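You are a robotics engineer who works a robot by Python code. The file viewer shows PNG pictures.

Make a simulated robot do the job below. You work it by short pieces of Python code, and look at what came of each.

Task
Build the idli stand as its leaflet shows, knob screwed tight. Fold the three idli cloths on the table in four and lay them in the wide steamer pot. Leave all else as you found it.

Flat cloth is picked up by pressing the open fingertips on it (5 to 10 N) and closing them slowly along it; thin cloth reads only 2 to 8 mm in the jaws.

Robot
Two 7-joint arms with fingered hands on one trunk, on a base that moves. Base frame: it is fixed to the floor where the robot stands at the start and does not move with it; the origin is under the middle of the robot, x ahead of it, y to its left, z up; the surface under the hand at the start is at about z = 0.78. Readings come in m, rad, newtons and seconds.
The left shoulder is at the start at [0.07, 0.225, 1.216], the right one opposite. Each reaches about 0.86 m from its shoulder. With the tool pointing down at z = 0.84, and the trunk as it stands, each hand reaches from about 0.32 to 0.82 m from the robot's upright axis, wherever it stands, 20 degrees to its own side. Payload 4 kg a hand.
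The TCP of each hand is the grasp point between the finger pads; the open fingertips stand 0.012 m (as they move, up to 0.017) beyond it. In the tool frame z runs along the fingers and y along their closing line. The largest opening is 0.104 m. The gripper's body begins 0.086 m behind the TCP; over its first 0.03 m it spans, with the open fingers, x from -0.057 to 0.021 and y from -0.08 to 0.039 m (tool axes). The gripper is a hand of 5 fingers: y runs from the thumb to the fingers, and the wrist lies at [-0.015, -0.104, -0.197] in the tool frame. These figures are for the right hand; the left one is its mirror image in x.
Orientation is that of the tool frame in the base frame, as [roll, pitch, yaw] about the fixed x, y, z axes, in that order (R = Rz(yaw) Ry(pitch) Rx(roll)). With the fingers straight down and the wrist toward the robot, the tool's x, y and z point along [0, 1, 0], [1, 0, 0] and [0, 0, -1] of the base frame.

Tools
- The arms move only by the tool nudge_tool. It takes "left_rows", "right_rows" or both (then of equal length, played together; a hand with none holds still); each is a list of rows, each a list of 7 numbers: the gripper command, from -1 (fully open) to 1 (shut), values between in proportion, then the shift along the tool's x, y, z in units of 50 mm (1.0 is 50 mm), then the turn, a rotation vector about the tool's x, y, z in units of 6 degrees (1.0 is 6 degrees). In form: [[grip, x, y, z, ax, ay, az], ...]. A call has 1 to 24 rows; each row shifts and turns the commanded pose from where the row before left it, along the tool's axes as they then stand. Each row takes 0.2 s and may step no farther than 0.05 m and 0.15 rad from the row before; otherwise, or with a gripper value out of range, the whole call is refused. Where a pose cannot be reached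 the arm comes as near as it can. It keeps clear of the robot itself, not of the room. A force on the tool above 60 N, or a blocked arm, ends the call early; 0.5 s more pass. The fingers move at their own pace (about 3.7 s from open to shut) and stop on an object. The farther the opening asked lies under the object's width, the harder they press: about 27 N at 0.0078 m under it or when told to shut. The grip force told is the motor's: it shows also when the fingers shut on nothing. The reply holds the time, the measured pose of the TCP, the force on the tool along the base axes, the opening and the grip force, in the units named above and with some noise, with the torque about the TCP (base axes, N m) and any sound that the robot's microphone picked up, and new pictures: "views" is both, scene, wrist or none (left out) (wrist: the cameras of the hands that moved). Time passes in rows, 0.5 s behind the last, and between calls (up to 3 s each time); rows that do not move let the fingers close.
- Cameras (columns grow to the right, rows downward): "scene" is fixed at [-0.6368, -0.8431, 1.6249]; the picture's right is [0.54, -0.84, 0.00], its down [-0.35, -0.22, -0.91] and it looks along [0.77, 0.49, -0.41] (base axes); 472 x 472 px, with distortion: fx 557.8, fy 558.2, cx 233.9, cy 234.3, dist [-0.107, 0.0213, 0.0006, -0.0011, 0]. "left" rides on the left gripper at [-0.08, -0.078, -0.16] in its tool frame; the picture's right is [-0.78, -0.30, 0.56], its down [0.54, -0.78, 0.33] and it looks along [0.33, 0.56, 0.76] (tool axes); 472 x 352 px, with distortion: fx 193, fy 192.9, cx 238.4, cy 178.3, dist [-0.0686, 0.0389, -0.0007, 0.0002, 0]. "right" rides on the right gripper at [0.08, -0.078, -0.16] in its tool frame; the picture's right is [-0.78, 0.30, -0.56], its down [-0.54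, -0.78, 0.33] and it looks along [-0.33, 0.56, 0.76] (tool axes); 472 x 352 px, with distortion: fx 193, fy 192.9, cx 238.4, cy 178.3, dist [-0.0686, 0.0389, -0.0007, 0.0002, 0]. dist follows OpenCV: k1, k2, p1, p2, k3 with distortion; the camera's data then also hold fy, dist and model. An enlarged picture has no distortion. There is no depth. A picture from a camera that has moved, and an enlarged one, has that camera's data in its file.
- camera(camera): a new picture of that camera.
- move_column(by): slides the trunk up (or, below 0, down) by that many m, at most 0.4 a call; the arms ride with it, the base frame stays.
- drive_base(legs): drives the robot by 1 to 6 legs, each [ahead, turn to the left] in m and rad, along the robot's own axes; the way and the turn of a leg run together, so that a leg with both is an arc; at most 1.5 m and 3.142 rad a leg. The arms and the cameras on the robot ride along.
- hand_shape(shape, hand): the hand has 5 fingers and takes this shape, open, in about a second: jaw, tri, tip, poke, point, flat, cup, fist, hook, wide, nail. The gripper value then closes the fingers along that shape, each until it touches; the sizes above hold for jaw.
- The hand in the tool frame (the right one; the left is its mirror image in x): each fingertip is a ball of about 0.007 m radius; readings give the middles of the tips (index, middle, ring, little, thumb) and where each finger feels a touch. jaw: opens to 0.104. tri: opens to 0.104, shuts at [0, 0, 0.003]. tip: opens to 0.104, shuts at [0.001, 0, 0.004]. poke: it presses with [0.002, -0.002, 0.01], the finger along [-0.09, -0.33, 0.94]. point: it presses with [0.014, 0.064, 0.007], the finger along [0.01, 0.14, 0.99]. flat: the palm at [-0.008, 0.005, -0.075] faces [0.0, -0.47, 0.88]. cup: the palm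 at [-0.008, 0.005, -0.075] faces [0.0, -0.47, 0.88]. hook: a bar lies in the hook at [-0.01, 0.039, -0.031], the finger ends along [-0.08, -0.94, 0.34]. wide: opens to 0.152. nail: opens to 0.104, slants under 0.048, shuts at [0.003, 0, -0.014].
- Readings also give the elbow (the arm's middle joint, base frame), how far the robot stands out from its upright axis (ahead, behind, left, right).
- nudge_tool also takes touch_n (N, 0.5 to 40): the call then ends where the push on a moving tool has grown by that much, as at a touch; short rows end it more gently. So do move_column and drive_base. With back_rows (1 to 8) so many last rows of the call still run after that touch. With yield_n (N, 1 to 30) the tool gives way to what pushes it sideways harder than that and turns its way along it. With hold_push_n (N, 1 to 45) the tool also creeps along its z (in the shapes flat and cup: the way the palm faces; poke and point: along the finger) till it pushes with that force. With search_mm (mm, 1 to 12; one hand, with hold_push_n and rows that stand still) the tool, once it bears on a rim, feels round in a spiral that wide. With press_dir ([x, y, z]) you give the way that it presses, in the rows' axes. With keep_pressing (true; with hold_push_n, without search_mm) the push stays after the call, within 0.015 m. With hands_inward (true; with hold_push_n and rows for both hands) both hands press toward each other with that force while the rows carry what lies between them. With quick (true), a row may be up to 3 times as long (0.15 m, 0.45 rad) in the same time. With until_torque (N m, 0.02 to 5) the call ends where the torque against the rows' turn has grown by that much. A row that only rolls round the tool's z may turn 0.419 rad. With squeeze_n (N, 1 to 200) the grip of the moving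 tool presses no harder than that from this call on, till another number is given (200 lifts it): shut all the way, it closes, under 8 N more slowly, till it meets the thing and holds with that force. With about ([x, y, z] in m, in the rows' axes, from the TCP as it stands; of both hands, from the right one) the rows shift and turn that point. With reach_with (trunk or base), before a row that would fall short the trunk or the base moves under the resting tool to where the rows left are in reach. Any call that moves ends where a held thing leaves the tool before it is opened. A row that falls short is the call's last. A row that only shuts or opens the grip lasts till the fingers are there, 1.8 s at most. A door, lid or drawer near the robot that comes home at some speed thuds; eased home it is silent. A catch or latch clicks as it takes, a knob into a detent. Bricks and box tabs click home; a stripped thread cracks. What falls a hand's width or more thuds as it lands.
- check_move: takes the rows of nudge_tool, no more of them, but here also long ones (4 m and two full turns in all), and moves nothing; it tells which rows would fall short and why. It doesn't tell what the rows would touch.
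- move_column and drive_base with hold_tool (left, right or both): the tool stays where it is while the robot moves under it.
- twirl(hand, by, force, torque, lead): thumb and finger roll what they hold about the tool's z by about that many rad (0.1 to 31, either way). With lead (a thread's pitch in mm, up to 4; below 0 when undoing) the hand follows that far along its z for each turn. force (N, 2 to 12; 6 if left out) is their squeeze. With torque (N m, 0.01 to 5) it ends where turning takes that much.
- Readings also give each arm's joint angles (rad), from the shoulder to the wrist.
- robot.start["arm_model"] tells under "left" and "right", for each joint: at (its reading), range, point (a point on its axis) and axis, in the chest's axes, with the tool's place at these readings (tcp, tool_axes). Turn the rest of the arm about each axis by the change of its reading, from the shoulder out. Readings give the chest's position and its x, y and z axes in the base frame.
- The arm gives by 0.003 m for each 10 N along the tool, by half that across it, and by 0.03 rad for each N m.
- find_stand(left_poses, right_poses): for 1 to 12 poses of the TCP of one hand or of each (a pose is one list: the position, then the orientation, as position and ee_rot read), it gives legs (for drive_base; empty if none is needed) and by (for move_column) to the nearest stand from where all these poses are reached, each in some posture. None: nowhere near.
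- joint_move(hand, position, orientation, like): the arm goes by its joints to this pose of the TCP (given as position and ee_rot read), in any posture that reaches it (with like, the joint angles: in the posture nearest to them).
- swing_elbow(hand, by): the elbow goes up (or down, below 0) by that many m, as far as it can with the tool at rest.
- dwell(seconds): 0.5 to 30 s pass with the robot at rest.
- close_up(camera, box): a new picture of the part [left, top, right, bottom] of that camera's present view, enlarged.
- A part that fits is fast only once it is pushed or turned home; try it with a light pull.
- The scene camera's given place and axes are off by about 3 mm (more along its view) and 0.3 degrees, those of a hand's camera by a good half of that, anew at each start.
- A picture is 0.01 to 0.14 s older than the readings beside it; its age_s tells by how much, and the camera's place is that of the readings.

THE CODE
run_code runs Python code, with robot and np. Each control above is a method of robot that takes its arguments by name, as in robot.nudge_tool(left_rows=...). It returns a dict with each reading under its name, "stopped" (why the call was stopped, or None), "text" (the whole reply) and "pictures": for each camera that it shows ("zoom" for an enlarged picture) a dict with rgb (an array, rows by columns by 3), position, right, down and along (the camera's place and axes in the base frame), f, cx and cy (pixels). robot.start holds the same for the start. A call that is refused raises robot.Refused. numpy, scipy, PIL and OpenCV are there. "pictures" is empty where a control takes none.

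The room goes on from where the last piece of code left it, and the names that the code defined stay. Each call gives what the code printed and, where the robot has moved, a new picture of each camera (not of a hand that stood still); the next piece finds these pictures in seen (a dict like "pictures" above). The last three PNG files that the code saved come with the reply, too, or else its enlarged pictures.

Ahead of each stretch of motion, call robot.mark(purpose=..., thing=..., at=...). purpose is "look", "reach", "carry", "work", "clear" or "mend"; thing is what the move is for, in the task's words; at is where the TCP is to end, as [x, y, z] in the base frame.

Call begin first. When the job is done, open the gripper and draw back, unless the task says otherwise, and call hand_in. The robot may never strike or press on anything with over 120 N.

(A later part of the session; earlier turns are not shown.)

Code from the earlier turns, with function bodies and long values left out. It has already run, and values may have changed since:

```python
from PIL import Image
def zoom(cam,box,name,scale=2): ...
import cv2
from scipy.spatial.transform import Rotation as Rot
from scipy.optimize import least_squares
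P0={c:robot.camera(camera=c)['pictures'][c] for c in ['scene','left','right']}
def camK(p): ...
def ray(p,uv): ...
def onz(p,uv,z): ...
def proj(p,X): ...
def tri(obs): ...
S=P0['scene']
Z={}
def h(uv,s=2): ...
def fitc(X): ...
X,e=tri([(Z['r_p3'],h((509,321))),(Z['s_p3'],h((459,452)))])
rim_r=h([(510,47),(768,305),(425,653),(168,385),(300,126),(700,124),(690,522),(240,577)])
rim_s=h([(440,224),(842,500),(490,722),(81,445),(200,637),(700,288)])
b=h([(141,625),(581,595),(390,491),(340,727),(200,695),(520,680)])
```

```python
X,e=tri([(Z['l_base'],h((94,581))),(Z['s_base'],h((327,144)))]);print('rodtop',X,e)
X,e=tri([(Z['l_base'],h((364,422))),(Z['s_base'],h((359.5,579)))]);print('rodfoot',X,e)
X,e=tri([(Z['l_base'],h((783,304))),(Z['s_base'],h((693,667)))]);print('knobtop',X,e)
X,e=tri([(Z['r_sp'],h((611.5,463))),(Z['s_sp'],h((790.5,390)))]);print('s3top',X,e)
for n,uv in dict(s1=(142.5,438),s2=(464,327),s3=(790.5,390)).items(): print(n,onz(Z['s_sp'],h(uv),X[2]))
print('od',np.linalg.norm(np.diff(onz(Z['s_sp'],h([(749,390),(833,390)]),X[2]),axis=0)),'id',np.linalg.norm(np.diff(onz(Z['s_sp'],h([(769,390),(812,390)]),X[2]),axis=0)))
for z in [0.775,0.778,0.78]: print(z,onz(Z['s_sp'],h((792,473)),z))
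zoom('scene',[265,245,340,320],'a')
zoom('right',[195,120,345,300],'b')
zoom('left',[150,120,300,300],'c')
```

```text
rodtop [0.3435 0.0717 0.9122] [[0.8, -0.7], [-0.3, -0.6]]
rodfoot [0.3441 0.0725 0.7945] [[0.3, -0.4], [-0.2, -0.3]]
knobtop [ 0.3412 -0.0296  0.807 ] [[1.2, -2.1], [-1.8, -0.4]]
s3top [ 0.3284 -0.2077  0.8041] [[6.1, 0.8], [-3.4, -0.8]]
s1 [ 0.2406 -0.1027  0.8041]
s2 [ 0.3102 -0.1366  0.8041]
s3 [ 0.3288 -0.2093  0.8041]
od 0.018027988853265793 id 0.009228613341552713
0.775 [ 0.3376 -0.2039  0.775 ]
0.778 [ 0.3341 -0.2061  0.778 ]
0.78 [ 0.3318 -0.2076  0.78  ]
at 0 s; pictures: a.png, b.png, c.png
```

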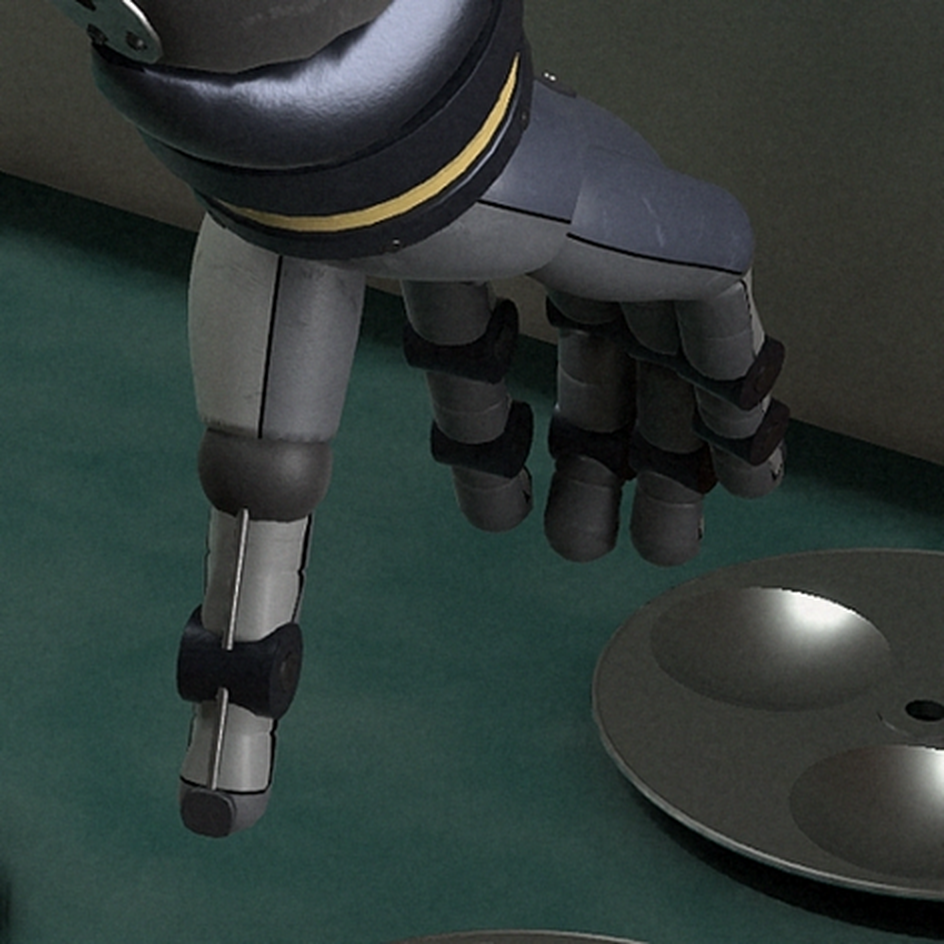

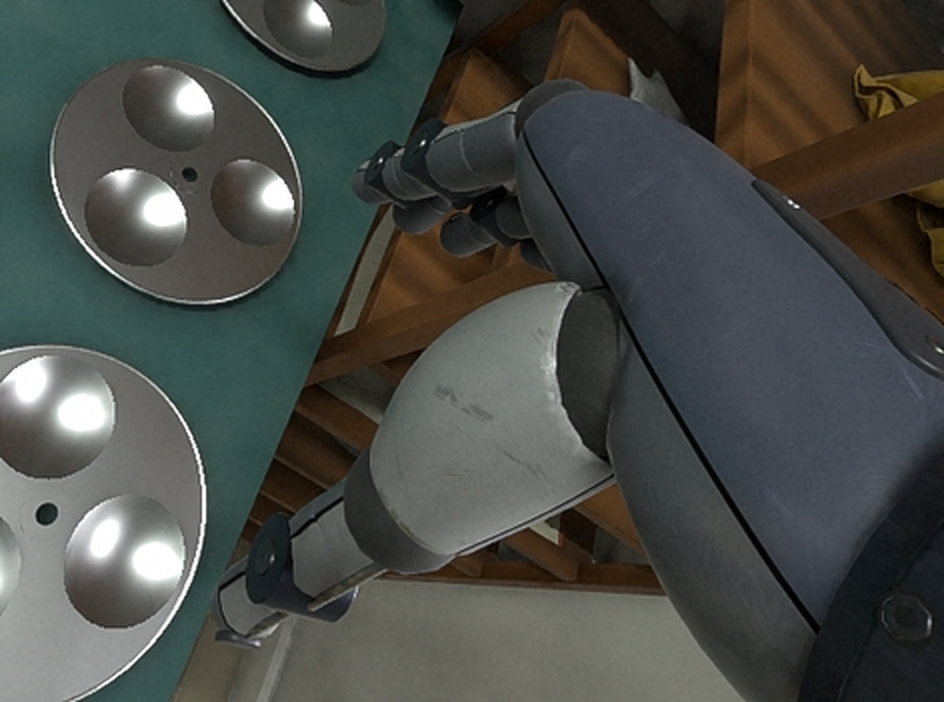

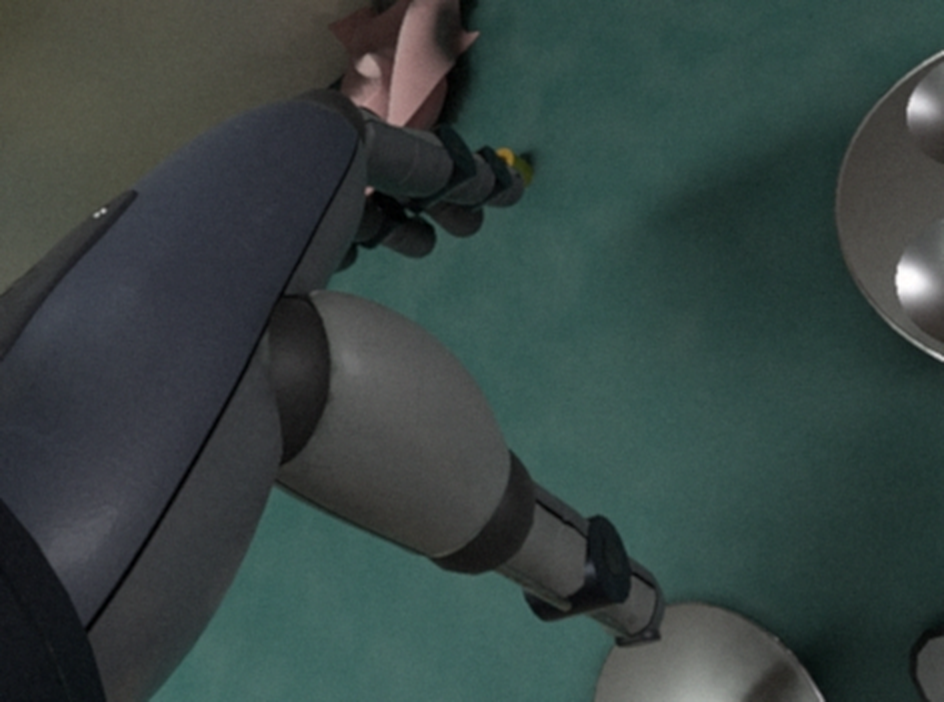

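```python
AM=robot.start['arm_model']
ST=dict(robot.start)
LOG=[]   # pictures with hand poses
def upd(r):
    for k,v in r.items():
        if k not in('pictures',): ST[k]=v
    return r
def pose(hd): return np.array(ST[hd+'_position'],float),Rot.from_euler('xyz',ST[hd+'_ee_rot']).as_matrix()
def fk(hd,q,chest=None):
    m=AM[hd]; R=np.eye(3); t=np.zeros(3); pts=[]
    for i in range(7):
        a=np.array(m['axis'][i]);a=a/np.linalg.norm(a);p=np.array(m['point'][i])
        pts.append(R@p+t)
        Ri=Rot.from_rotvec(a*(q[i]-m['at'][i])).as_matrix()
        t=R@(p-Ri@p)+t; R=R@Ri
    P=R@np.array(m['tcp'])+t; Rt=R@np.array(m['tool_axes']).T
    if chest is None: chest=(np.array(ST['chest position']),np.array(ST['chest axes']).T)
    c,A=chest
    return A@P+c,A@Rt,np.array(pts)@A.T+c
def ik(hd,P,R,q0=None,chest=None,w=0.002):
    m=AM[hd]; lo,hi=np.array(m['range']).T
    if q0 is None: q0=ST[hd+'_joint angles']
    q0=np.clip(np.array(q0,float),lo+1e-3,hi-1e-3)
    def f(q):
        p,r,_=fk(hd,q,chest); return np.r_[p-P,0.2*Rot.from_matrix(r@R.T).as_rotvec(),w*(q-q0)]
    s=least_squares(f,q0,bounds=(lo,hi)); e=f(s.x)
    return s.x,np.linalg.norm(e[:3]),np.linalg.norm(e[3:6])/0.2
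R0=np.array([[0,1,0],[1,0,0],[0,0,-1.]]).T
def ori(hd,az,tilt=0,pitch=0):
    # az: azimuth (deg) of tool y; tilt>0: hand body leans to the little finger's side; pitch>0: body leans back to the thumb's side
    s=1 if hd=='right' else -1
    return Rot.from_euler('z',az,degrees=True).as_matrix()@R0@Rot.from_euler('x',-pitch,degrees=True).as_matrix()@Rot.from_euler('y',s*tilt,degrees=True).as_matrix()
print(ori('right',0,25)@[0,0,-1],ori('left',0,25)@[0,0,-1],ori('left',0,0,20)@[0,0,-1])
def show(r,hd=None):
    print('t',r.get('time_s'),'stopped',r.get('stopped'))
    for x in ([hd] if hd else ['left','right']):
        print(x,'pos',r[x+'_position'],'rot',r[x+'_ee_rot'],'F',r[x+'_contact_force'],'T',r[x+'_torque'],'open',r[x+'_opening'],'ff',r[x+'_finger_force'],'elbow',r[x+'_elbow'],'q',r[x+'_joint angles'])
    for k in r:
        if k not in robot.start and k not in('pictures','text'): print('  ',k,r[k])
robot.mark(purpose='reach',thing='spacer',at=[0.31,-0.137,0.795])
r=upd(robot.hand_shape(shape='tip',hand='left'))
robot.mark(purpose='reach',thing='idli plate',at=[0.471,-0.145,0.80])
r=upd(robot.hand_shape(shape='wide',hand='right'))
print(r['text'])
zoom('scene',[265,245,340,320],'a')
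zoom('right',[175,110,345,320],'b')
zoom('left',[150,120,300,300],'c')
```

```text
[ 0.     -0.4226  0.9063] [0.     0.4226 0.9063] [-0.342   0.      0.9397]
time_s: 1.8
left_position: [0.4411, 0.0028, 0.9513]
left_ee_rot: [-3.142, 0.0, 1.571]
left_contact_force: [0.0, 0.0, -0.1]
left_torque: [-0.01, -0.01, -0.01]
left_opening: 0.104
left_finger_force: 0.1
left_shape: tip
left_fingertips: [[0.001, 0.0581, 0.0015], [0.0089, -0.0039, -0.0466], [0.025, -0.0086, -0.0538], [0.0361, -0.0074, -0.0609], [0.0007, -0.0597, 0.0019]]
left_joint angles: [0.475, 0.003, -0.789, 2.135, -0.131, -2.007, 0.724]
left_elbow: [0.233, 0.212, 0.929]
right_position: [0.3321, -0.3862, 0.9969]
right_ee_rot: [-3.141, -0.002, 1.573]
right_contact_force: [-0.1, 0.0, 0.1]
right_torque: [0.01, -0.01, 0.0]
right_opening: 0.1488
right_finger_force: 0.1
right_shape: wide
right_fingertips: [[0.0051, 0.082, -0.0129], [-0.0114, 0.0809, -0.0106], [-0.0285, 0.0793, -0.0136], [-0.0444, 0.0752, -0.0341], [-0.0006, -0.0825, -0.0143]]
right_joint angles: [0.33, 2.253, -0.866, 2.51, 0.75, -0.361, 1.288]
right_elbow: [0.019, -0.491, 1.406]
trunk travel left (down, up): [-0.711, 0.229]
robot x, y, heading: [0.0019, -0.0034, -0.0]
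stands out: [0.51, 0.27, 0.31, 0.57]
chest position: [0.0001, -0.0002, 1.2159]
chest axes: [[1.0, 0.0, -0.0001], [0.0, 1.0, 0.0002], [0.0001, -0.0002, 1.0]]
at 2 s; pictures: scene, right, a.png, b.png, c.png
```

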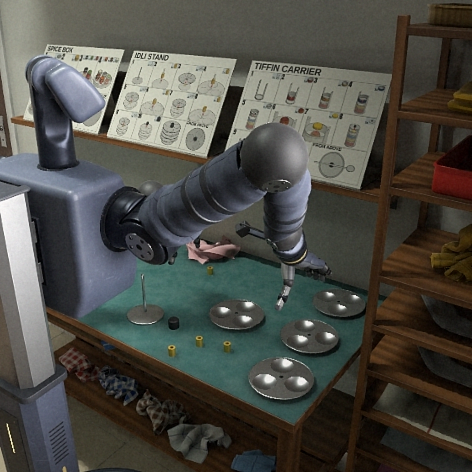

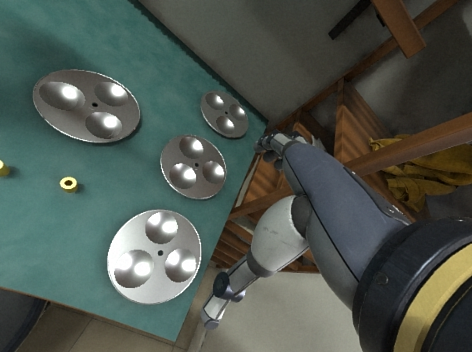

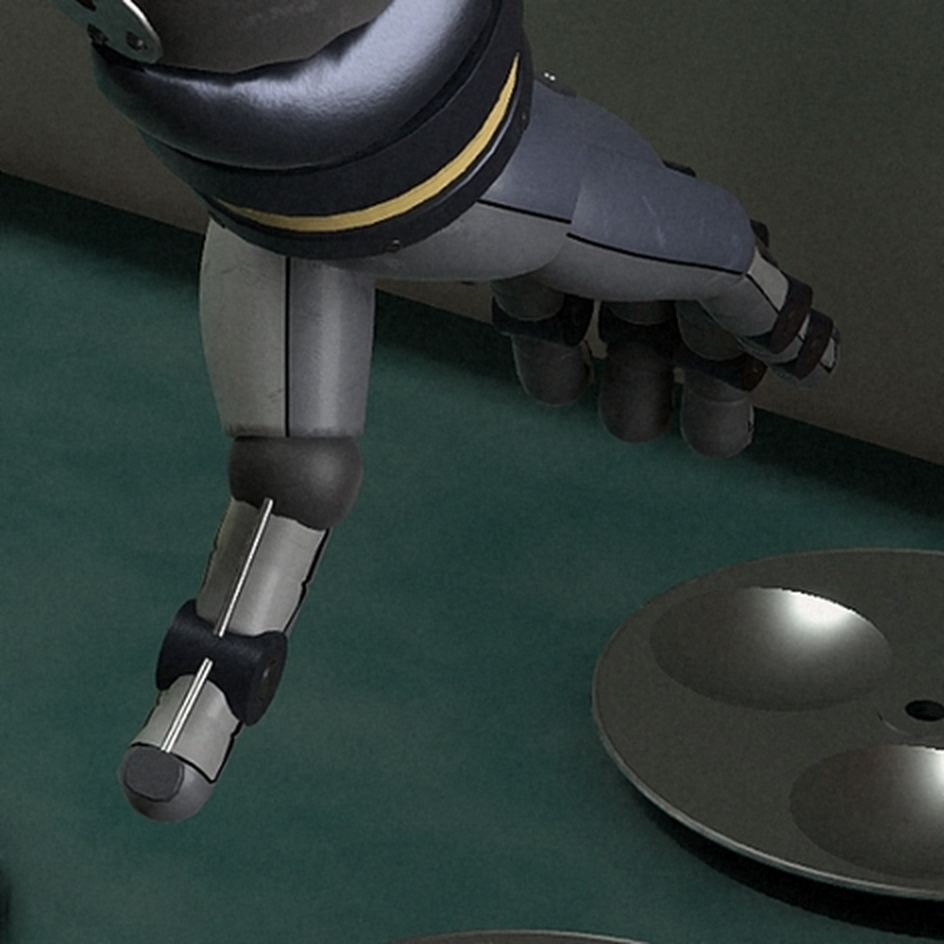

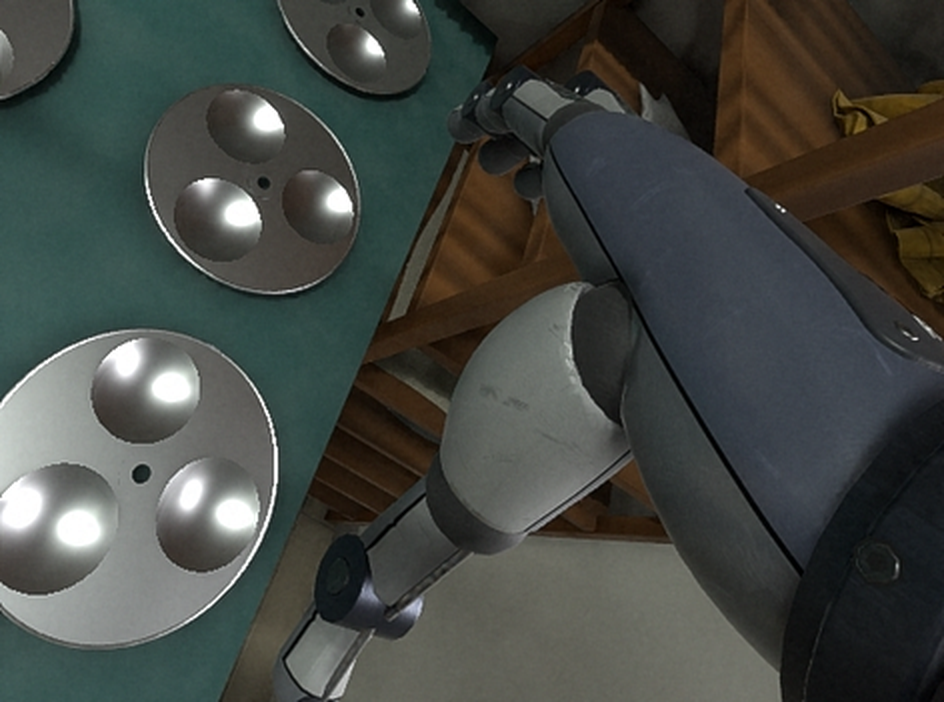

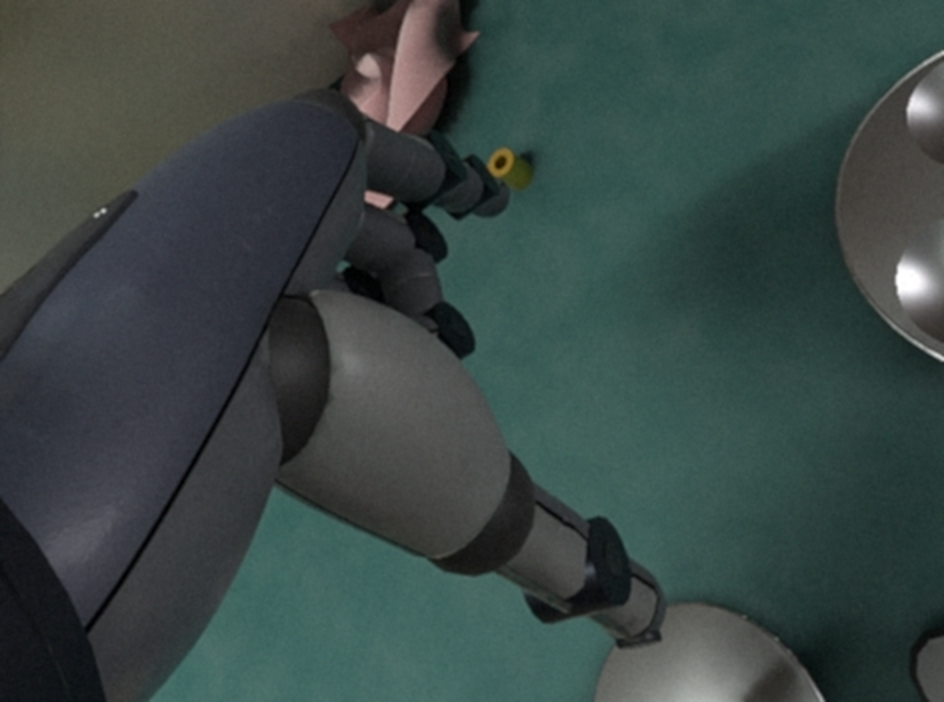

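```python
def rect(p,c,z,half,res=0.0004):
    n=int(2*half/res); g=(np.arange(n)-(n-1)/2)*res
    XX=c[0]-g[:,None]+0*g[None,:]; YY=c[1]-g[None,:]+0*g[:,None]
    pts=np.c_[XX.ravel(),YY.ravel(),np.full(n*n,z)]
    K,d,R,o=camK(p); cc=(pts-o)@R.T
    x=cc[:,0]/cc[:,2]; y=cc[:,1]/cc[:,2]; r2=x*x+y*y
    rad=1+d[0]*r2+d[1]*r2**2+d[4]*r2**3
    u=K[0,0]*(x*rad+2*d[2]*x*y+d[3]*(r2+2*x*x))+K[0,2]; v=K[1,1]*(y*rad+d[2]*(r2+2*y*y)+2*d[3]*x*y)+K[1,2]
    bad=(cc[:,2]<=0)|(r2>4); u[bad]=-10; v[bad]=-10
    return cv2.remap(p['rgb'],u.reshape(n,n).astype('f4'),v.reshape(n,n).astype('f4'),cv2.INTER_CUBIC)
def zat(cam,X,rad):
    p=robot.camera(camera=cam)['pictures'][cam]
    X=np.array(X,float); pts=X+np.array([[np.cos(a)*rad,np.sin(a)*rad,0] for a in np.linspace(0,6.28,16)]+[[0,0,rad*.5],[0,0,-rad*.5]])
    uv=proj(p,pts); H,W=p['rgb'].shape[:2]
    lo=uv.min(0);hi=uv.max(0)
    box=[max(0,lo[0]),max(0,lo[1]),min(W,hi[0]),min(H,hi[1])]
    return robot.close_up(camera=cam,box=[int(round(b)) for b in box])['pictures']['zoom']
PL={1:(0.471,-0.145),2:(0.485,-0.361),3:(0.296,-0.379),4:(0.684,-0.364)}
rows=[]
for cam in ['right','scene']:
    ims=[]
    for k,c in PL.items():
        p=zat(cam,[*c,0.793],0.09); Z[cam[0]+'_P%d'%k]=p
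        im=rect(p,c,0.793,0.09,0.0005)
        cv2.circle(im,(180,180),152,(255,0,0),1); cv2.drawMarker(im,(180,180),(255,0,0),markerSize=8)
        ims.append(im)
    rows.append(np.hstack(ims))
Image.fromarray(np.vstack(rows)).save('a.png')
r=robot.camera(camera='right'); print(r['text'])
```

```text
taken
at 2 s; pictures: a.png
```

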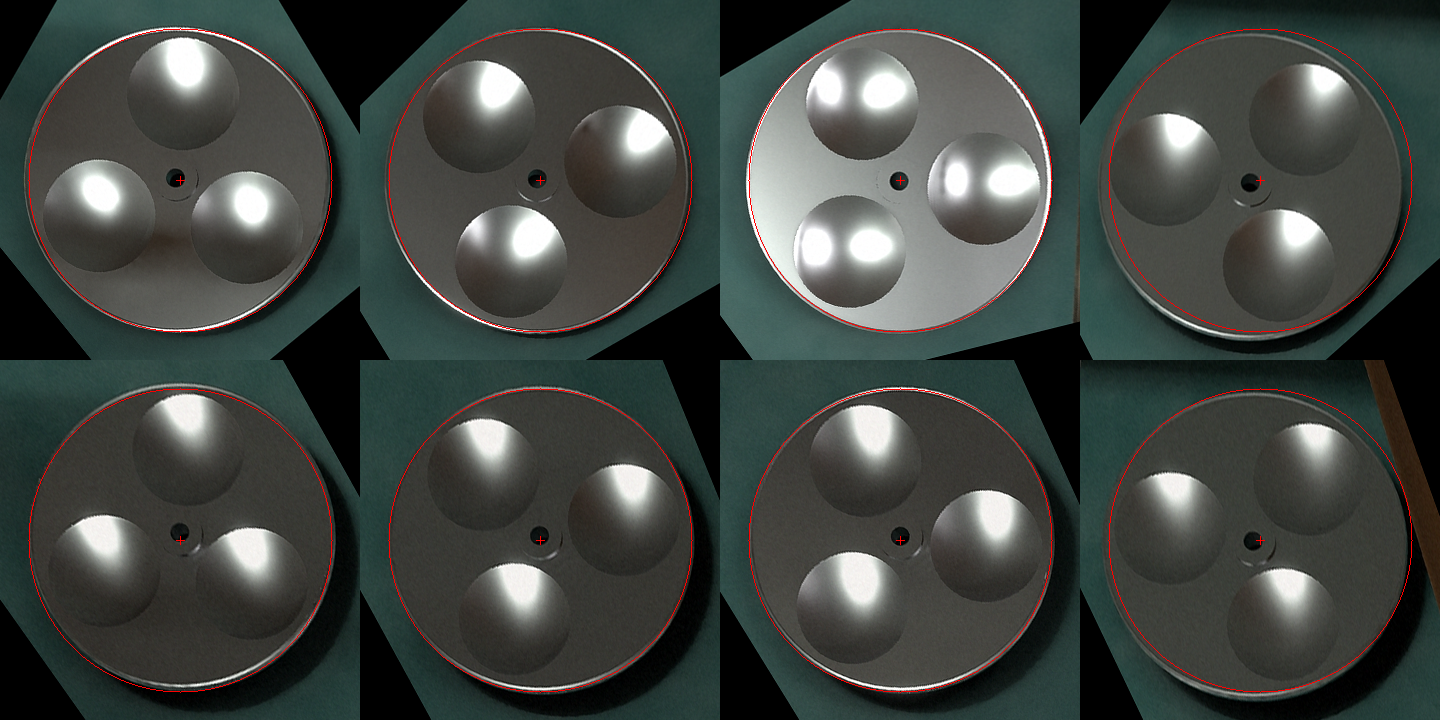

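```python
PL={1:(0.4717,-0.1433,-4.3),2:(0.4853,-0.3595,42.5),3:(0.2957,-0.3782,25.0),4:(0.682,-0.359,-40.1)}
ROD=np.array([0.3437,0.072])
def plate_poses(c,az,tilt=25,d=0.073):
    a=np.radians(az); n=np.array([-np.sin(a),np.cos(a),0]); c=np.array(c,float)
    return {'left':(c+d*n,ori('left',az,tilt)),'right':(c-d*n,ori('right',az,tilt))}
def chest_at(x,y,hd,z=1.216): return (np.array([x,y,z]),Rot.from_euler('z',hd,degrees=True).as_matrix())
def best_ik(hd,P,R,chest,seeds=None):
    m=AM[hd]; lo,hi=np.array(m['range']).T; out=[]
    sg=1 if hd=='right' else -1
    for q0 in seeds or [[0.3,0.9,-0.3,1.6,0,0,0],[0.3,1.5,-0.8,1.9,0.5*sg,-0.3,1.0*sg],[0.5,0.3,-0.5,1.6,0,-1.0,0.5]]:
        def f(q):
            p,r,_=fk(hd,q,chest); u=(q-(lo+hi)/2)/((hi-lo)/2)
            return np.r_[p-P,0.2*Rot.from_matrix(r@R.T).as_rotvec(),0.003*u**3]
        s=least_squares(f,np.clip(q0,lo+.01,hi-.01),bounds=(lo,hi),max_nfev=60); e=f(s.x)
        out.append((np.linalg.norm(e[:6])+0.1*np.linalg.norm(e[6:]),s.x,np.linalg.norm(e[:6])))
    out.sort(key=lambda t:t[0]); q=out[0][1]
    return q,out[0][2],np.min(np.minimum(q-lo,hi-q))
def wrist(hd,P,R): return P+R@np.array([-0.015 if hd=='right' else 0.015,-0.104,-0.197])
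def wd(hd,P,R,chest):
    c,A=chest; w=A.T@(wrist(hd,P,R)-c); s=np.array([0.07,0.225 if hd=='left' else -0.225,0])
    return np.round(np.r_[w,np.linalg.norm(w-s)],2)
for base in [(0,0,0),(0,0,-20),(-0.05,-0.15,0),(-0.02,-0.12,-10)]:
    ch=chest_at(*base); print('base',base)
    for nm,c,az in [('p1',[*PL[1][:2],0.79],0),('p2',[*PL[2][:2],0.79],-15),('p3',[*PL[3][:2],0.79],-30),('p4',[*PL[4][:2],0.79],-25),('rodlo',[*ROD,0.82],0),('rodhi',[*ROD,0.93],10)]:
        pp=plate_poses(c,az); print(' ',nm,[wd(hd,*pp[hd],ch) for hd in pp])
def pl(P,R): return list(map(float,P))+list(map(float,Rot.from_matrix(R).as_euler('xyz')))
L=[];Rr=[]
for nm,c,az in [('p1',[*PL[1][:2],0.79],0),('p2',[*PL[2][:2],0.79],-15),('p3',[*PL[3][:2],0.79],-30),('p4',[*PL[4][:2],0.79],-25),('rodlo',[*ROD,0.82],0),('rodhi',[*ROD,0.93],10)]:
    pp=plate_poses(c,az); L.append(pl(*pp['left'])); Rr.append(pl(*pp['right']))
    print(nm,robot.find_stand(left_poses=L[-1:],right_poses=Rr[-1:])['text'])
print(robot.find_stand(left_poses=L,right_poses=Rr)['text'])
```

```text
base (0, 0, 0)
  p1 [array([ 0.37,  0.03, -0.25,  0.44]), array([ 0.37, -0.31, -0.25,  0.4 ])]
  p2 [array([ 0.43, -0.17, -0.25,  0.59]), array([ 0.34, -0.5 , -0.25,  0.46])]
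  p3 [array([ 0.29, -0.18, -0.25,  0.53]), array([ 0.12, -0.47, -0.25,  0.36])]
  p4 [array([ 0.66, -0.16, -0.25,  0.75]), array([ 0.52, -0.47, -0.25,  0.57])]
  rodlo [array([ 0.24,  0.24, -0.22,  0.28]), array([ 0.24, -0.1 , -0.22,  0.31])]
  rodhi [array([ 0.21,  0.22, -0.11,  0.18]), array([ 0.27, -0.11, -0.11,  0.26])]
base (0, 0, -20)
  p1 [array([ 0.34,  0.15, -0.25,  0.38]), array([ 0.45, -0.17, -0.25,  0.46])]
  p2 [array([ 0.46, -0.01, -0.25,  0.52]), array([ 0.49, -0.35, -0.25,  0.51])]
  p3 [array([ 0.33, -0.07, -0.25,  0.47]), array([ 0.28, -0.4 , -0.25,  0.37])]
  p4 [array([ 0.67,  0.07, -0.25,  0.67]), array([ 0.65, -0.26, -0.25,  0.63])]
  rodlo [array([ 0.14,  0.31, -0.22,  0.25]), array([ 0.26, -0.01, -0.22,  0.36])]
  rodhi [array([ 0.12,  0.28, -0.11,  0.14]), array([ 0.29, -0.01, -0.11,  0.33])]
base (-0.05, -0.15, 0)
  p1 [array([ 0.42,  0.18, -0.25,  0.43]), array([ 0.42, -0.16, -0.25,  0.43])]
  p2 [array([ 0.48, -0.02, -0.25,  0.54]), array([ 0.39, -0.35, -0.25,  0.43])]
  p3 [array([ 0.34, -0.03, -0.25,  0.45]), array([ 0.17, -0.32, -0.25,  0.29])]
  p4 [array([ 0.71, -0.01, -0.25,  0.73]), array([ 0.57, -0.32, -0.25,  0.56])]
  rodlo [array([ 0.29,  0.39, -0.22,  0.36]), array([ 0.29,  0.05, -0.22,  0.42])]
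  rodhi [array([ 0.26,  0.37, -0.11,  0.27]), array([ 0.32,  0.04, -0.11,  0.38])]
base (-0.02, -0.12, -10)
  p1 [array([ 0.36,  0.21, -0.25,  0.38]), array([ 0.42, -0.12, -0.25,  0.44])]
  p2 [array([ 0.45,  0.03, -0.25,  0.5 ]), array([ 0.42, -0.31, -0.25,  0.44])]
  p3 [array([ 0.32, -0.  , -0.25,  0.42]), array([ 0.2 , -0.32, -0.25,  0.3 ])]
  p4 [array([ 0.68,  0.08, -0.25,  0.67]), array([ 0.59, -0.25, -0.25,  0.58])]
  rodlo [array([ 0.19,  0.4 , -0.22,  0.31]), array([ 0.25,  0.07, -0.22,  0.41])]
  rodhi [array([ 0.17,  0.38, -0.11,  0.21]), array([ 0.29,  0.06, -0.11,  0.37])]
p1 legs: []
by: 0.0
p2 legs: [[0.0, -1.571], [0.075, 0.0], [0.0, 1.571]]
by: -0.1
p3 legs: [[0.0, -0.785], [0.1061, 0.0], [0.0, 0.785]]
by: 0.0
p4 legs: [[0.0, -0.464], [0.1677, 0.0], [0.0, 0.202]]
by: -0.1
rodlo legs: []
by: 0.0
rodhi legs: []
by: 0.1
legs: None
by: None
at 2 s; pictures: scene
```

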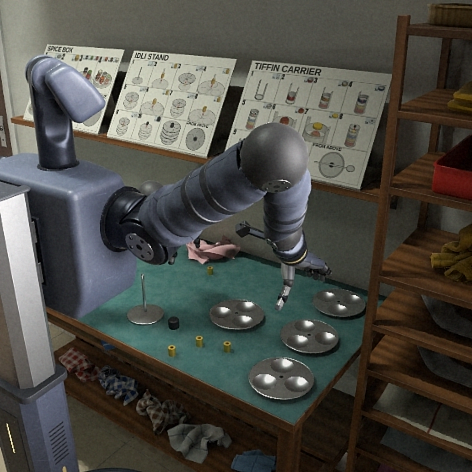

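```python
def onplane(p,uv,ax,val):
    o,v=ray(p,uv); t=(val-o[ax])/v[:,ax]; r=o+v*t[:,None]; return r[0] if len(r)==1 else r
print('lower shelf front',onplane(S,[(62,393),(178,472)],0,0.23))
print('chest corners',onplane(S,[(135,285),(78,317),(120,175),(75,195)],1,-0.15))
Rr_=P0['right']
print('post', tri([(S,(374,300)),(Rr_,(400,165))]))
for uv in [(403,17),(385,200),(370,330),(350,470)]:
    o,v=ray(S,uv); print(uv,[np.round(o+v[0]*t,2) for t in (1.1,1.3,1.5)])
print('ledge',tri([(S,(380,195)),(Rr_,(413,55))]))
print('ledge x',onplane(S,[(12,122),(200,158),(375,192)],0,0.70))
zoom('right',[0,230,240,352],'a')
zoom('right',[260,0,472,260],'b')
zoom('scene',[30,330,300,472],'c')
```

```text
lower shelf front [[ 0.23    0.3513  0.455 ]
 [ 0.23   -0.1063  0.3828]]
chest corners [[ 0.0823 -0.15    1.0707]
 [-0.0717 -0.15    1.0775]
 [ 0.067  -0.15    1.3071]
 [-0.0432 -0.15    1.303 ]]
post (array([ 0.424 , -0.5347,  1.0505]), [[1.9, -25.8], [-35.4, 32.7]])
(403, 17) [array([ 0.42, -0.54,  1.58]), array([ 0.61, -0.48,  1.57]), array([ 0.8 , -0.42,  1.56])]
(385, 200) [array([ 0.36, -0.56,  1.25]), array([ 0.54, -0.5 ,  1.18]), array([ 0.72, -0.45,  1.11])]
(370, 330) [array([ 0.25, -0.59,  1.03]), array([ 0.41, -0.54,  0.92]), array([ 0.57, -0.49,  0.81])]
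(350, 470) [array([ 0.09, -0.63,  0.83]), array([ 0.22, -0.59,  0.68]), array([ 0.35, -0.56,  0.54])]
ledge (array([ 0.5905, -0.4771,  1.1595]), [[0.9, 4.3], [8.4, -9.8]])
ledge x [[ 0.7     1.0389  1.1432]
 [ 0.7     0.1295  1.1359]
 [ 0.7    -0.4268  1.1346]]
at 2 s; pictures: a.png, b.png, c.png
```

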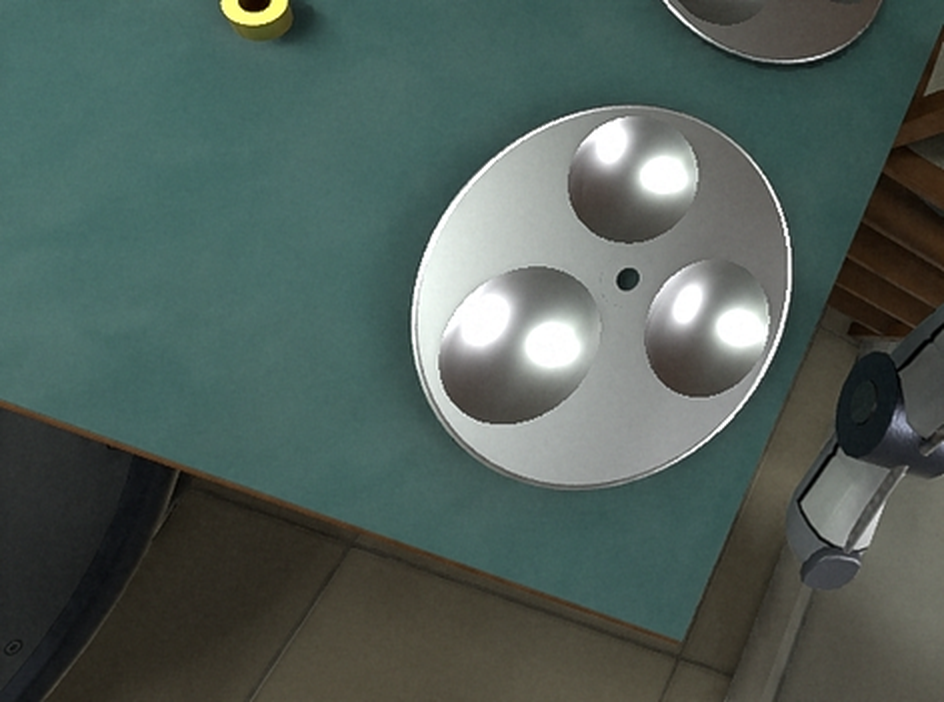

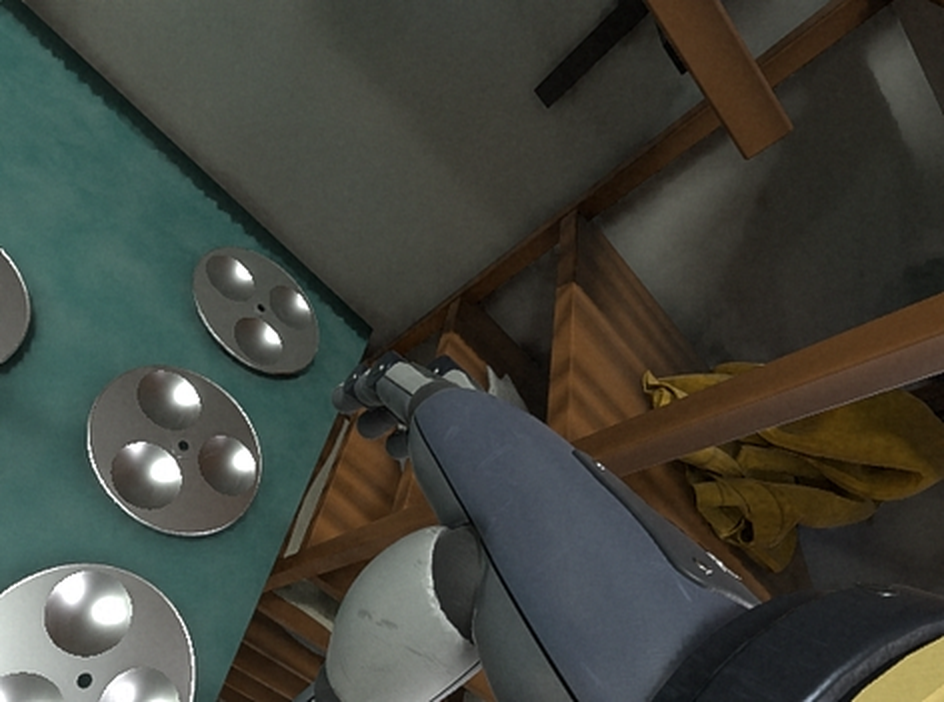

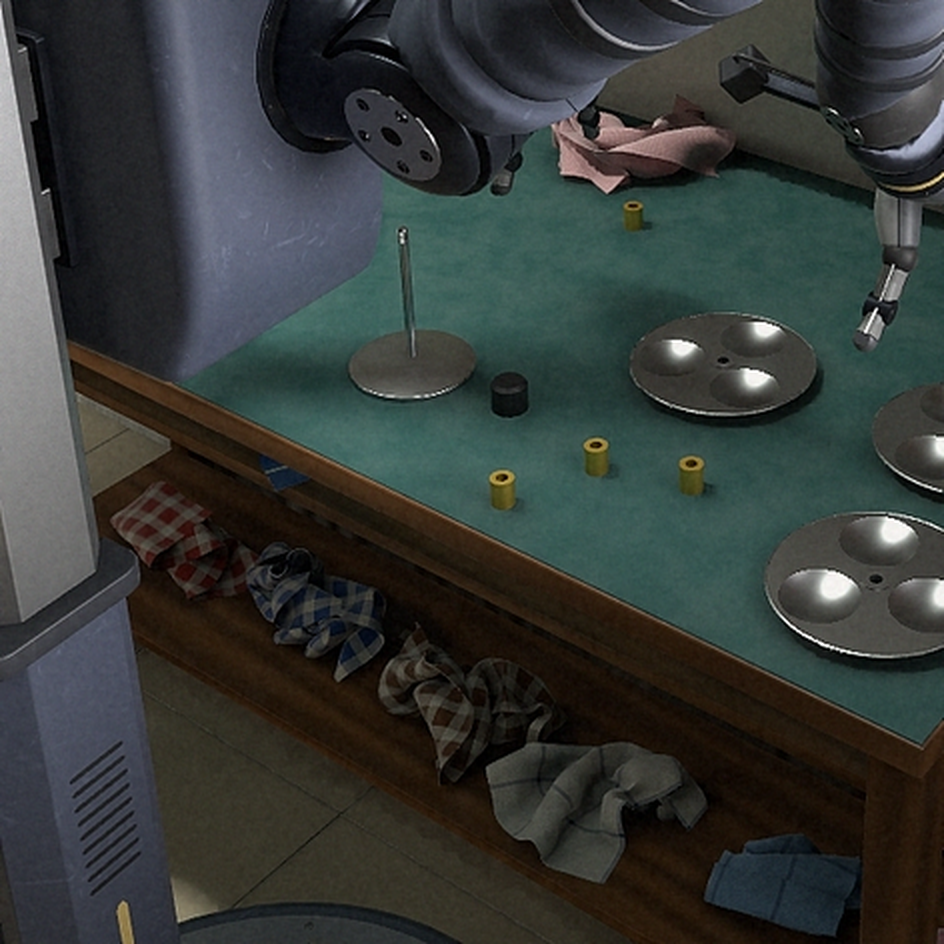

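```python
za=robot.close_up(camera='right',box=[0,230,240,352])['pictures']['zoom']
zb=robot.close_up(camera='right',box=[260,0,472,260])['pictures']['zoom']
zc=robot.close_up(camera='scene',box=[30,330,300,472])['pictures']['zoom']
print('table front',onz(za,h([(0,402),(680,641),(940,35)]),0.781), 'back',onz(zb,h([(372,335),(0,10)]),0.781))
for z in [0.2,0.3,0.4]: print('base',z,np.linalg.norm(onz(za,h([(180,470),(130,580),(45,700)]),z)[:,:2],axis=1),np.linalg.norm(onz(zc,h([(185,922),(320,902),(450,940)]),z)[:,:2],axis=1))
for z in [0.1,0.2,0.3,0.4]: print('lowshelf',z,onz(zc,h([(140,645),(400,800),(640,940)]),z)[:,:2].tolist())
def vline(o1,v1,o2,v2):
    t=np.linalg.solve(np.c_[v1[:2],-v2[:2]],(o2-o1)[:2]); return o1[:2]+t[0]*v1[:2]
o1,v1=ray(S,(381,250));o2,v2=ray(zb,h((800,390)))
print('post',vline(o1,v1[0],o2,v2[0]))
o,v=ray(zb,h((748,158))); print('ledge corner ray',[np.round(o+v[0]*(x-o[0])/v[0,0],3) for x in (0.6,0.65,0.7,0.75)])
o,v=ray(zb,h((793,128))); print('ledge corner ray',[np.round(o+v[0]*(x-o[0])/v[0,0],3) for x in (0.6,0.65,0.7,0.75)])
for x in (0.6,0.65,0.7,0.75): print(onplane(S,[(376,192),(376,198)],0,x))
```

```text
table front [[ 0.1971 -0.2288  0.781 ]
 [ 0.1858 -0.468   0.781 ]
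 [ 0.4958 -0.4847  0.781 ]] back [[ 0.7919 -0.4998  0.781 ]
 [ 0.7924 -0.0056  0.781 ]]
base 0.2 [0.2623 0.2631 0.2663] [0.3189 0.318  0.3024]
base 0.3 [0.2748 0.2713 0.2678] [0.2225 0.2277 0.2351]
base 0.4 [0.2879 0.2814 0.2728] [0.1261 0.144  0.1881]
lowshelf 0.1 [[0.4997370988115408, 0.6885417042444357], [0.47866931638907584, 0.2650331641067454], [0.4656576842869917, -0.05550002711795177]]
lowshelf 0.2 [[0.42520518860027856, 0.588099596286902], [0.405518990702862, 0.19236392913351796], [0.3933606363306017, -0.10714931381754178]]
lowshelf 0.3 [[0.3506732783890161, 0.48765748832936784], [0.3323686650166481, 0.11969469416029055], [0.32106358837421156, -0.1587986005171318]]
lowshelf 0.4 [[0.2761413681777536, 0.3872153803718339], [0.25921833933043414, 0.04702545918706302], [0.24876654041782142, -0.21044788721672192]]
post [ 0.47   -0.5263]
ledge corner ray [array([ 0.6  , -0.486,  1.145]), array([ 0.65 , -0.512,  1.143]), array([ 0.7  , -0.538,  1.141]), array([ 0.75 , -0.564,  1.139])]
ledge corner ray [array([ 0.6  , -0.486,  1.163]), array([ 0.65 , -0.512,  1.163]), array([ 0.7  , -0.538,  1.164]), array([ 0.75 , -0.564,  1.165])]
[[ 0.6    -0.4604  1.1717]
 [ 0.6    -0.462   1.1567]]
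[[ 0.65   -0.4449  1.1534]
 [ 0.65   -0.4466  1.1378]]
[[ 0.7    -0.4295  1.1351]
 [ 0.7    -0.4312  1.1189]]
[[ 0.75   -0.414   1.1168]
 [ 0.75   -0.4157  1.1   ]]
at 2 s; pictures: 058_zoom.png, 059_zoom.png, 060_zoom.png
```

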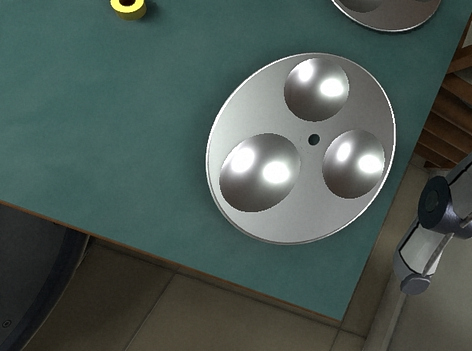

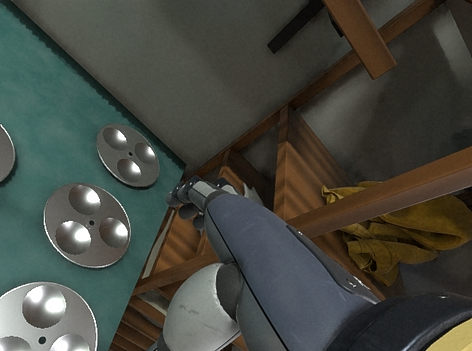

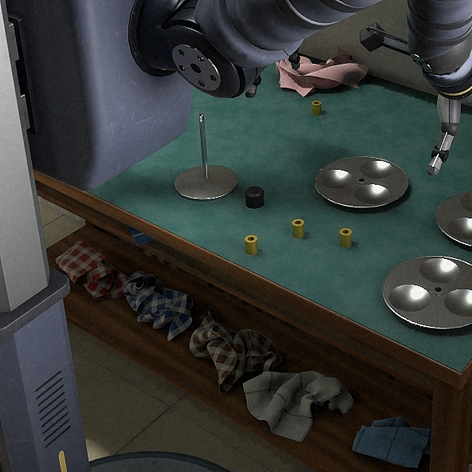

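```python
Z['l_s4']=zat('left',[0.645,0.06,0.795],0.04); Z['s_s4']=zat('scene',[0.645,0.06,0.795],0.05)
def big(ps,name,s=2):
    H=max(p['rgb'].shape[0] for p in ps)
    ims=[np.pad(p['rgb'],((0,H-p['rgb'].shape[0]),(0,0),(0,0))) for p in ps]
    im=Image.fromarray(np.hstack(ims)); im.resize((im.width*s,im.height*s),Image.LANCZOS).save(name+'.png')
big([Z['l_s4'],Z['s_s4']],'a',1)
for dz in [0.05,0.1]:
  print('trunk',dz)
  ch=chest_at(0,0,0,1.216+dz)
  T=[('s4','left',[0.645,0.06,0.797],ori('left',-15,28),ch),('sp_hi','left',[*ROD,0.945],ori('left',-15,28),ch),('sp_lo','left',[*ROD,0.81],ori('left',-15,28),ch),
     ('s1','right',[0.24,-0.103,0.797],ori('right',40,28),ch),('s3','right',[0.329,-0.208,0.797],ori('right',30,28),ch),('sp_hi','right',[*ROD,0.945],ori('right',30,28),ch)]
  for nm,c,az,hdg in [('p1',[*PL[1][:2],0.79],-15,0),('p2',[*PL[2][:2],0.79],-30,-22),('p3',[*PL[3][:2],0.79],-45,-25),('rodlo',[*ROD,0.82],4,0),('rodhi',[*ROD,0.93],4,0)]:
    pp=plate_poses(c,az,25,0.067)
    for hd in pp: T.append((nm,hd,*pp[hd],chest_at(0,0,hdg,1.216+dz)))
  for nm,hd,P,R,c in T:
    q,e,mg=best_ik(hd,np.array(P),R,c); print(nm,hd,np.round(q,2),round(e,4),'margin',round(mg,2),'elbow',np.round(fk(hd,q,c)[2][3],2))
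```

```text
trunk 0.05
s4 left [ 0.77  0.33 -0.97  0.96  1.22 -0.63  0.15] 0.0 margin 0.73 elbow [0.3  0.32 1.05]
sp_hi left [ 0.36  0.96 -0.96  2.45  0.49 -1.    1.21] 0.0001 margin 0.06 elbow [0.15 0.49 1.08]
sp_lo left [ 0.09  0.82 -0.94  2.1   0.3  -0.68  1.04] 0.0 margin 0.41 elbow [0.1  0.46 1.03]
s1 right [ 0.06  1.05 -1.07  2.14  0.77 -0.45  0.39] 0.0 margin 0.37 elbow [ 0.09 -0.5   1.09]
s3 right [ 0.08  1.19 -0.9   1.94  1.48 -0.36 -0.12] 0.0 margin 0.58 elbow [ 0.09 -0.52  1.13]
sp_hi right [ 0.69  0.52 -1.27  2.22  0.54 -1.11  1.16] 0.0 margin 0.29 elbow [ 0.26 -0.37  1.04]
p1 left [ 0.56  0.29 -1.17  1.51  0.36 -0.78  1.05] 0.0 margin 0.69 elbow [0.25 0.3  1.  ]
p1 right [-0.02  0.8  -0.6   1.91  0.2  -0.74  1.29] 0.0 margin 0.6 elbow [ 0.08 -0.45  1.03]
p2 left [ 0.79  0.14 -1.25  1.1   0.51 -0.65  1.09] 0.0 margin 0.55 elbow [0.38 0.12 1.04]
p2 right [ 0.39  0.7  -0.73  1.49  0.66 -0.64  0.84] 0.0 margin 1.03 elbow [ 0.01 -0.46  1.03]
p3 left [ 0.6   0.15 -1.29  1.45  0.3  -0.8   1.12] 0.0 margin 0.55 elbow [0.34 0.12 1.  ]
p3 right [-0.25  1.03 -0.51  1.99  0.08 -0.6   1.58] 0.0 margin 0.52 elbow [-0.17 -0.47  1.09]
rodlo left [-0.1   0.94 -0.83  2.24 -0.06 -0.82  1.5 ] 0.0 margin 0.28 elbow [0.06 0.48 1.06]
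rodlo right [ 0.05  0.5  -0.97  2.11 -0.07 -1.04  1.23] 0.0 margin 0.41 elbow [ 0.1  -0.37  0.97]
rodhi left [ 0.21  1.13 -0.95  2.51  0.18 -1.02  1.59] 0.0079 margin 0.0 elbow [0.11 0.52 1.12]
rodhi right [ 0.33  0.54 -1.07  2.38  0.1  -1.4   1.35] 0.0001 margin 0.13 elbow [ 0.17 -0.38  0.99]
trunk 0.1
s4 left [ 0.75  0.22 -0.92  0.71  1.37 -0.56 -0.13] 0.0 margin 0.62 elbow [0.3  0.28 1.09]
sp_hi left [ 0.2   0.91 -0.92  2.34  0.4  -0.89  1.12] 0.0 margin 0.17 elbow [0.13 0.48 1.11]
sp_lo left [ 0.06  0.76 -0.96  1.94  0.27 -0.56  1.01] 0.0 margin 0.57 elbow [0.1  0.44 1.07]
s1 right [ 0.04  0.96 -1.09  1.97  0.85 -0.37  0.23] 0.0 margin 0.54 elbow [ 0.09 -0.48  1.11]
s3 right [-0.04  1.03 -0.76  1.78  1.55 -0.42 -0.34] 0.0 margin 0.74 elbow [ 0.08 -0.5   1.13]
sp_hi right [ 0.5   0.5  -1.19  2.12  0.46 -1.03  1.  ] 0.0 margin 0.39 elbow [ 0.22 -0.37  1.06]
p1 left [ 0.52  0.25 -1.18  1.34  0.34 -0.64  1.02] 0.0 margin 0.65 elbow [0.24 0.29 1.04]
p1 right [-0.03  0.71 -0.6   1.75  0.15 -0.62  1.25] 0.0 margin 0.76 elbow [ 0.08 -0.43  1.06]
p2 left [ 0.76  0.07 -1.27  0.89  0.52 -0.49  1.04] 0.0 margin 0.47 elbow [0.36 0.1  1.08]
p2 right [ 0.38  0.63 -0.76  1.32  0.68 -0.52  0.76] 0.0 margin 1.03 elbow [ 0.02 -0.45  1.07]
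p3 left [ 0.55  0.1  -1.3   1.28  0.26 -0.66  1.1 ] 0.0 margin 0.5 elbow [0.33 0.11 1.04]
p3 right [-0.25  0.88 -0.49  1.83  0.05 -0.51  1.47] 0.0 margin 0.69 elbow [-0.17 -0.44  1.1 ]
rodlo left [-0.14  0.86 -0.83  2.07 -0.13 -0.7   1.49] 0.0 margin 0.44 elbow [0.05 0.46 1.09]
rodlo right [ 0.02  0.48 -0.99  1.95 -0.12 -0.89  1.26] 0.0 margin 0.56 elbow [ 0.09 -0.36  1.02]
rodhi left [-0.04  1.01 -0.8   2.41  0.06 -0.96  1.49] 0.0001 margin 0.1 elbow [0.08 0.5  1.13]
rodhi right [ 0.13  0.5  -0.97  2.27  0.01 -1.24  1.22] 0.0 margin 0.24 elbow [ 0.12 -0.37  1.02]
at 2 s; pictures: a.png
```

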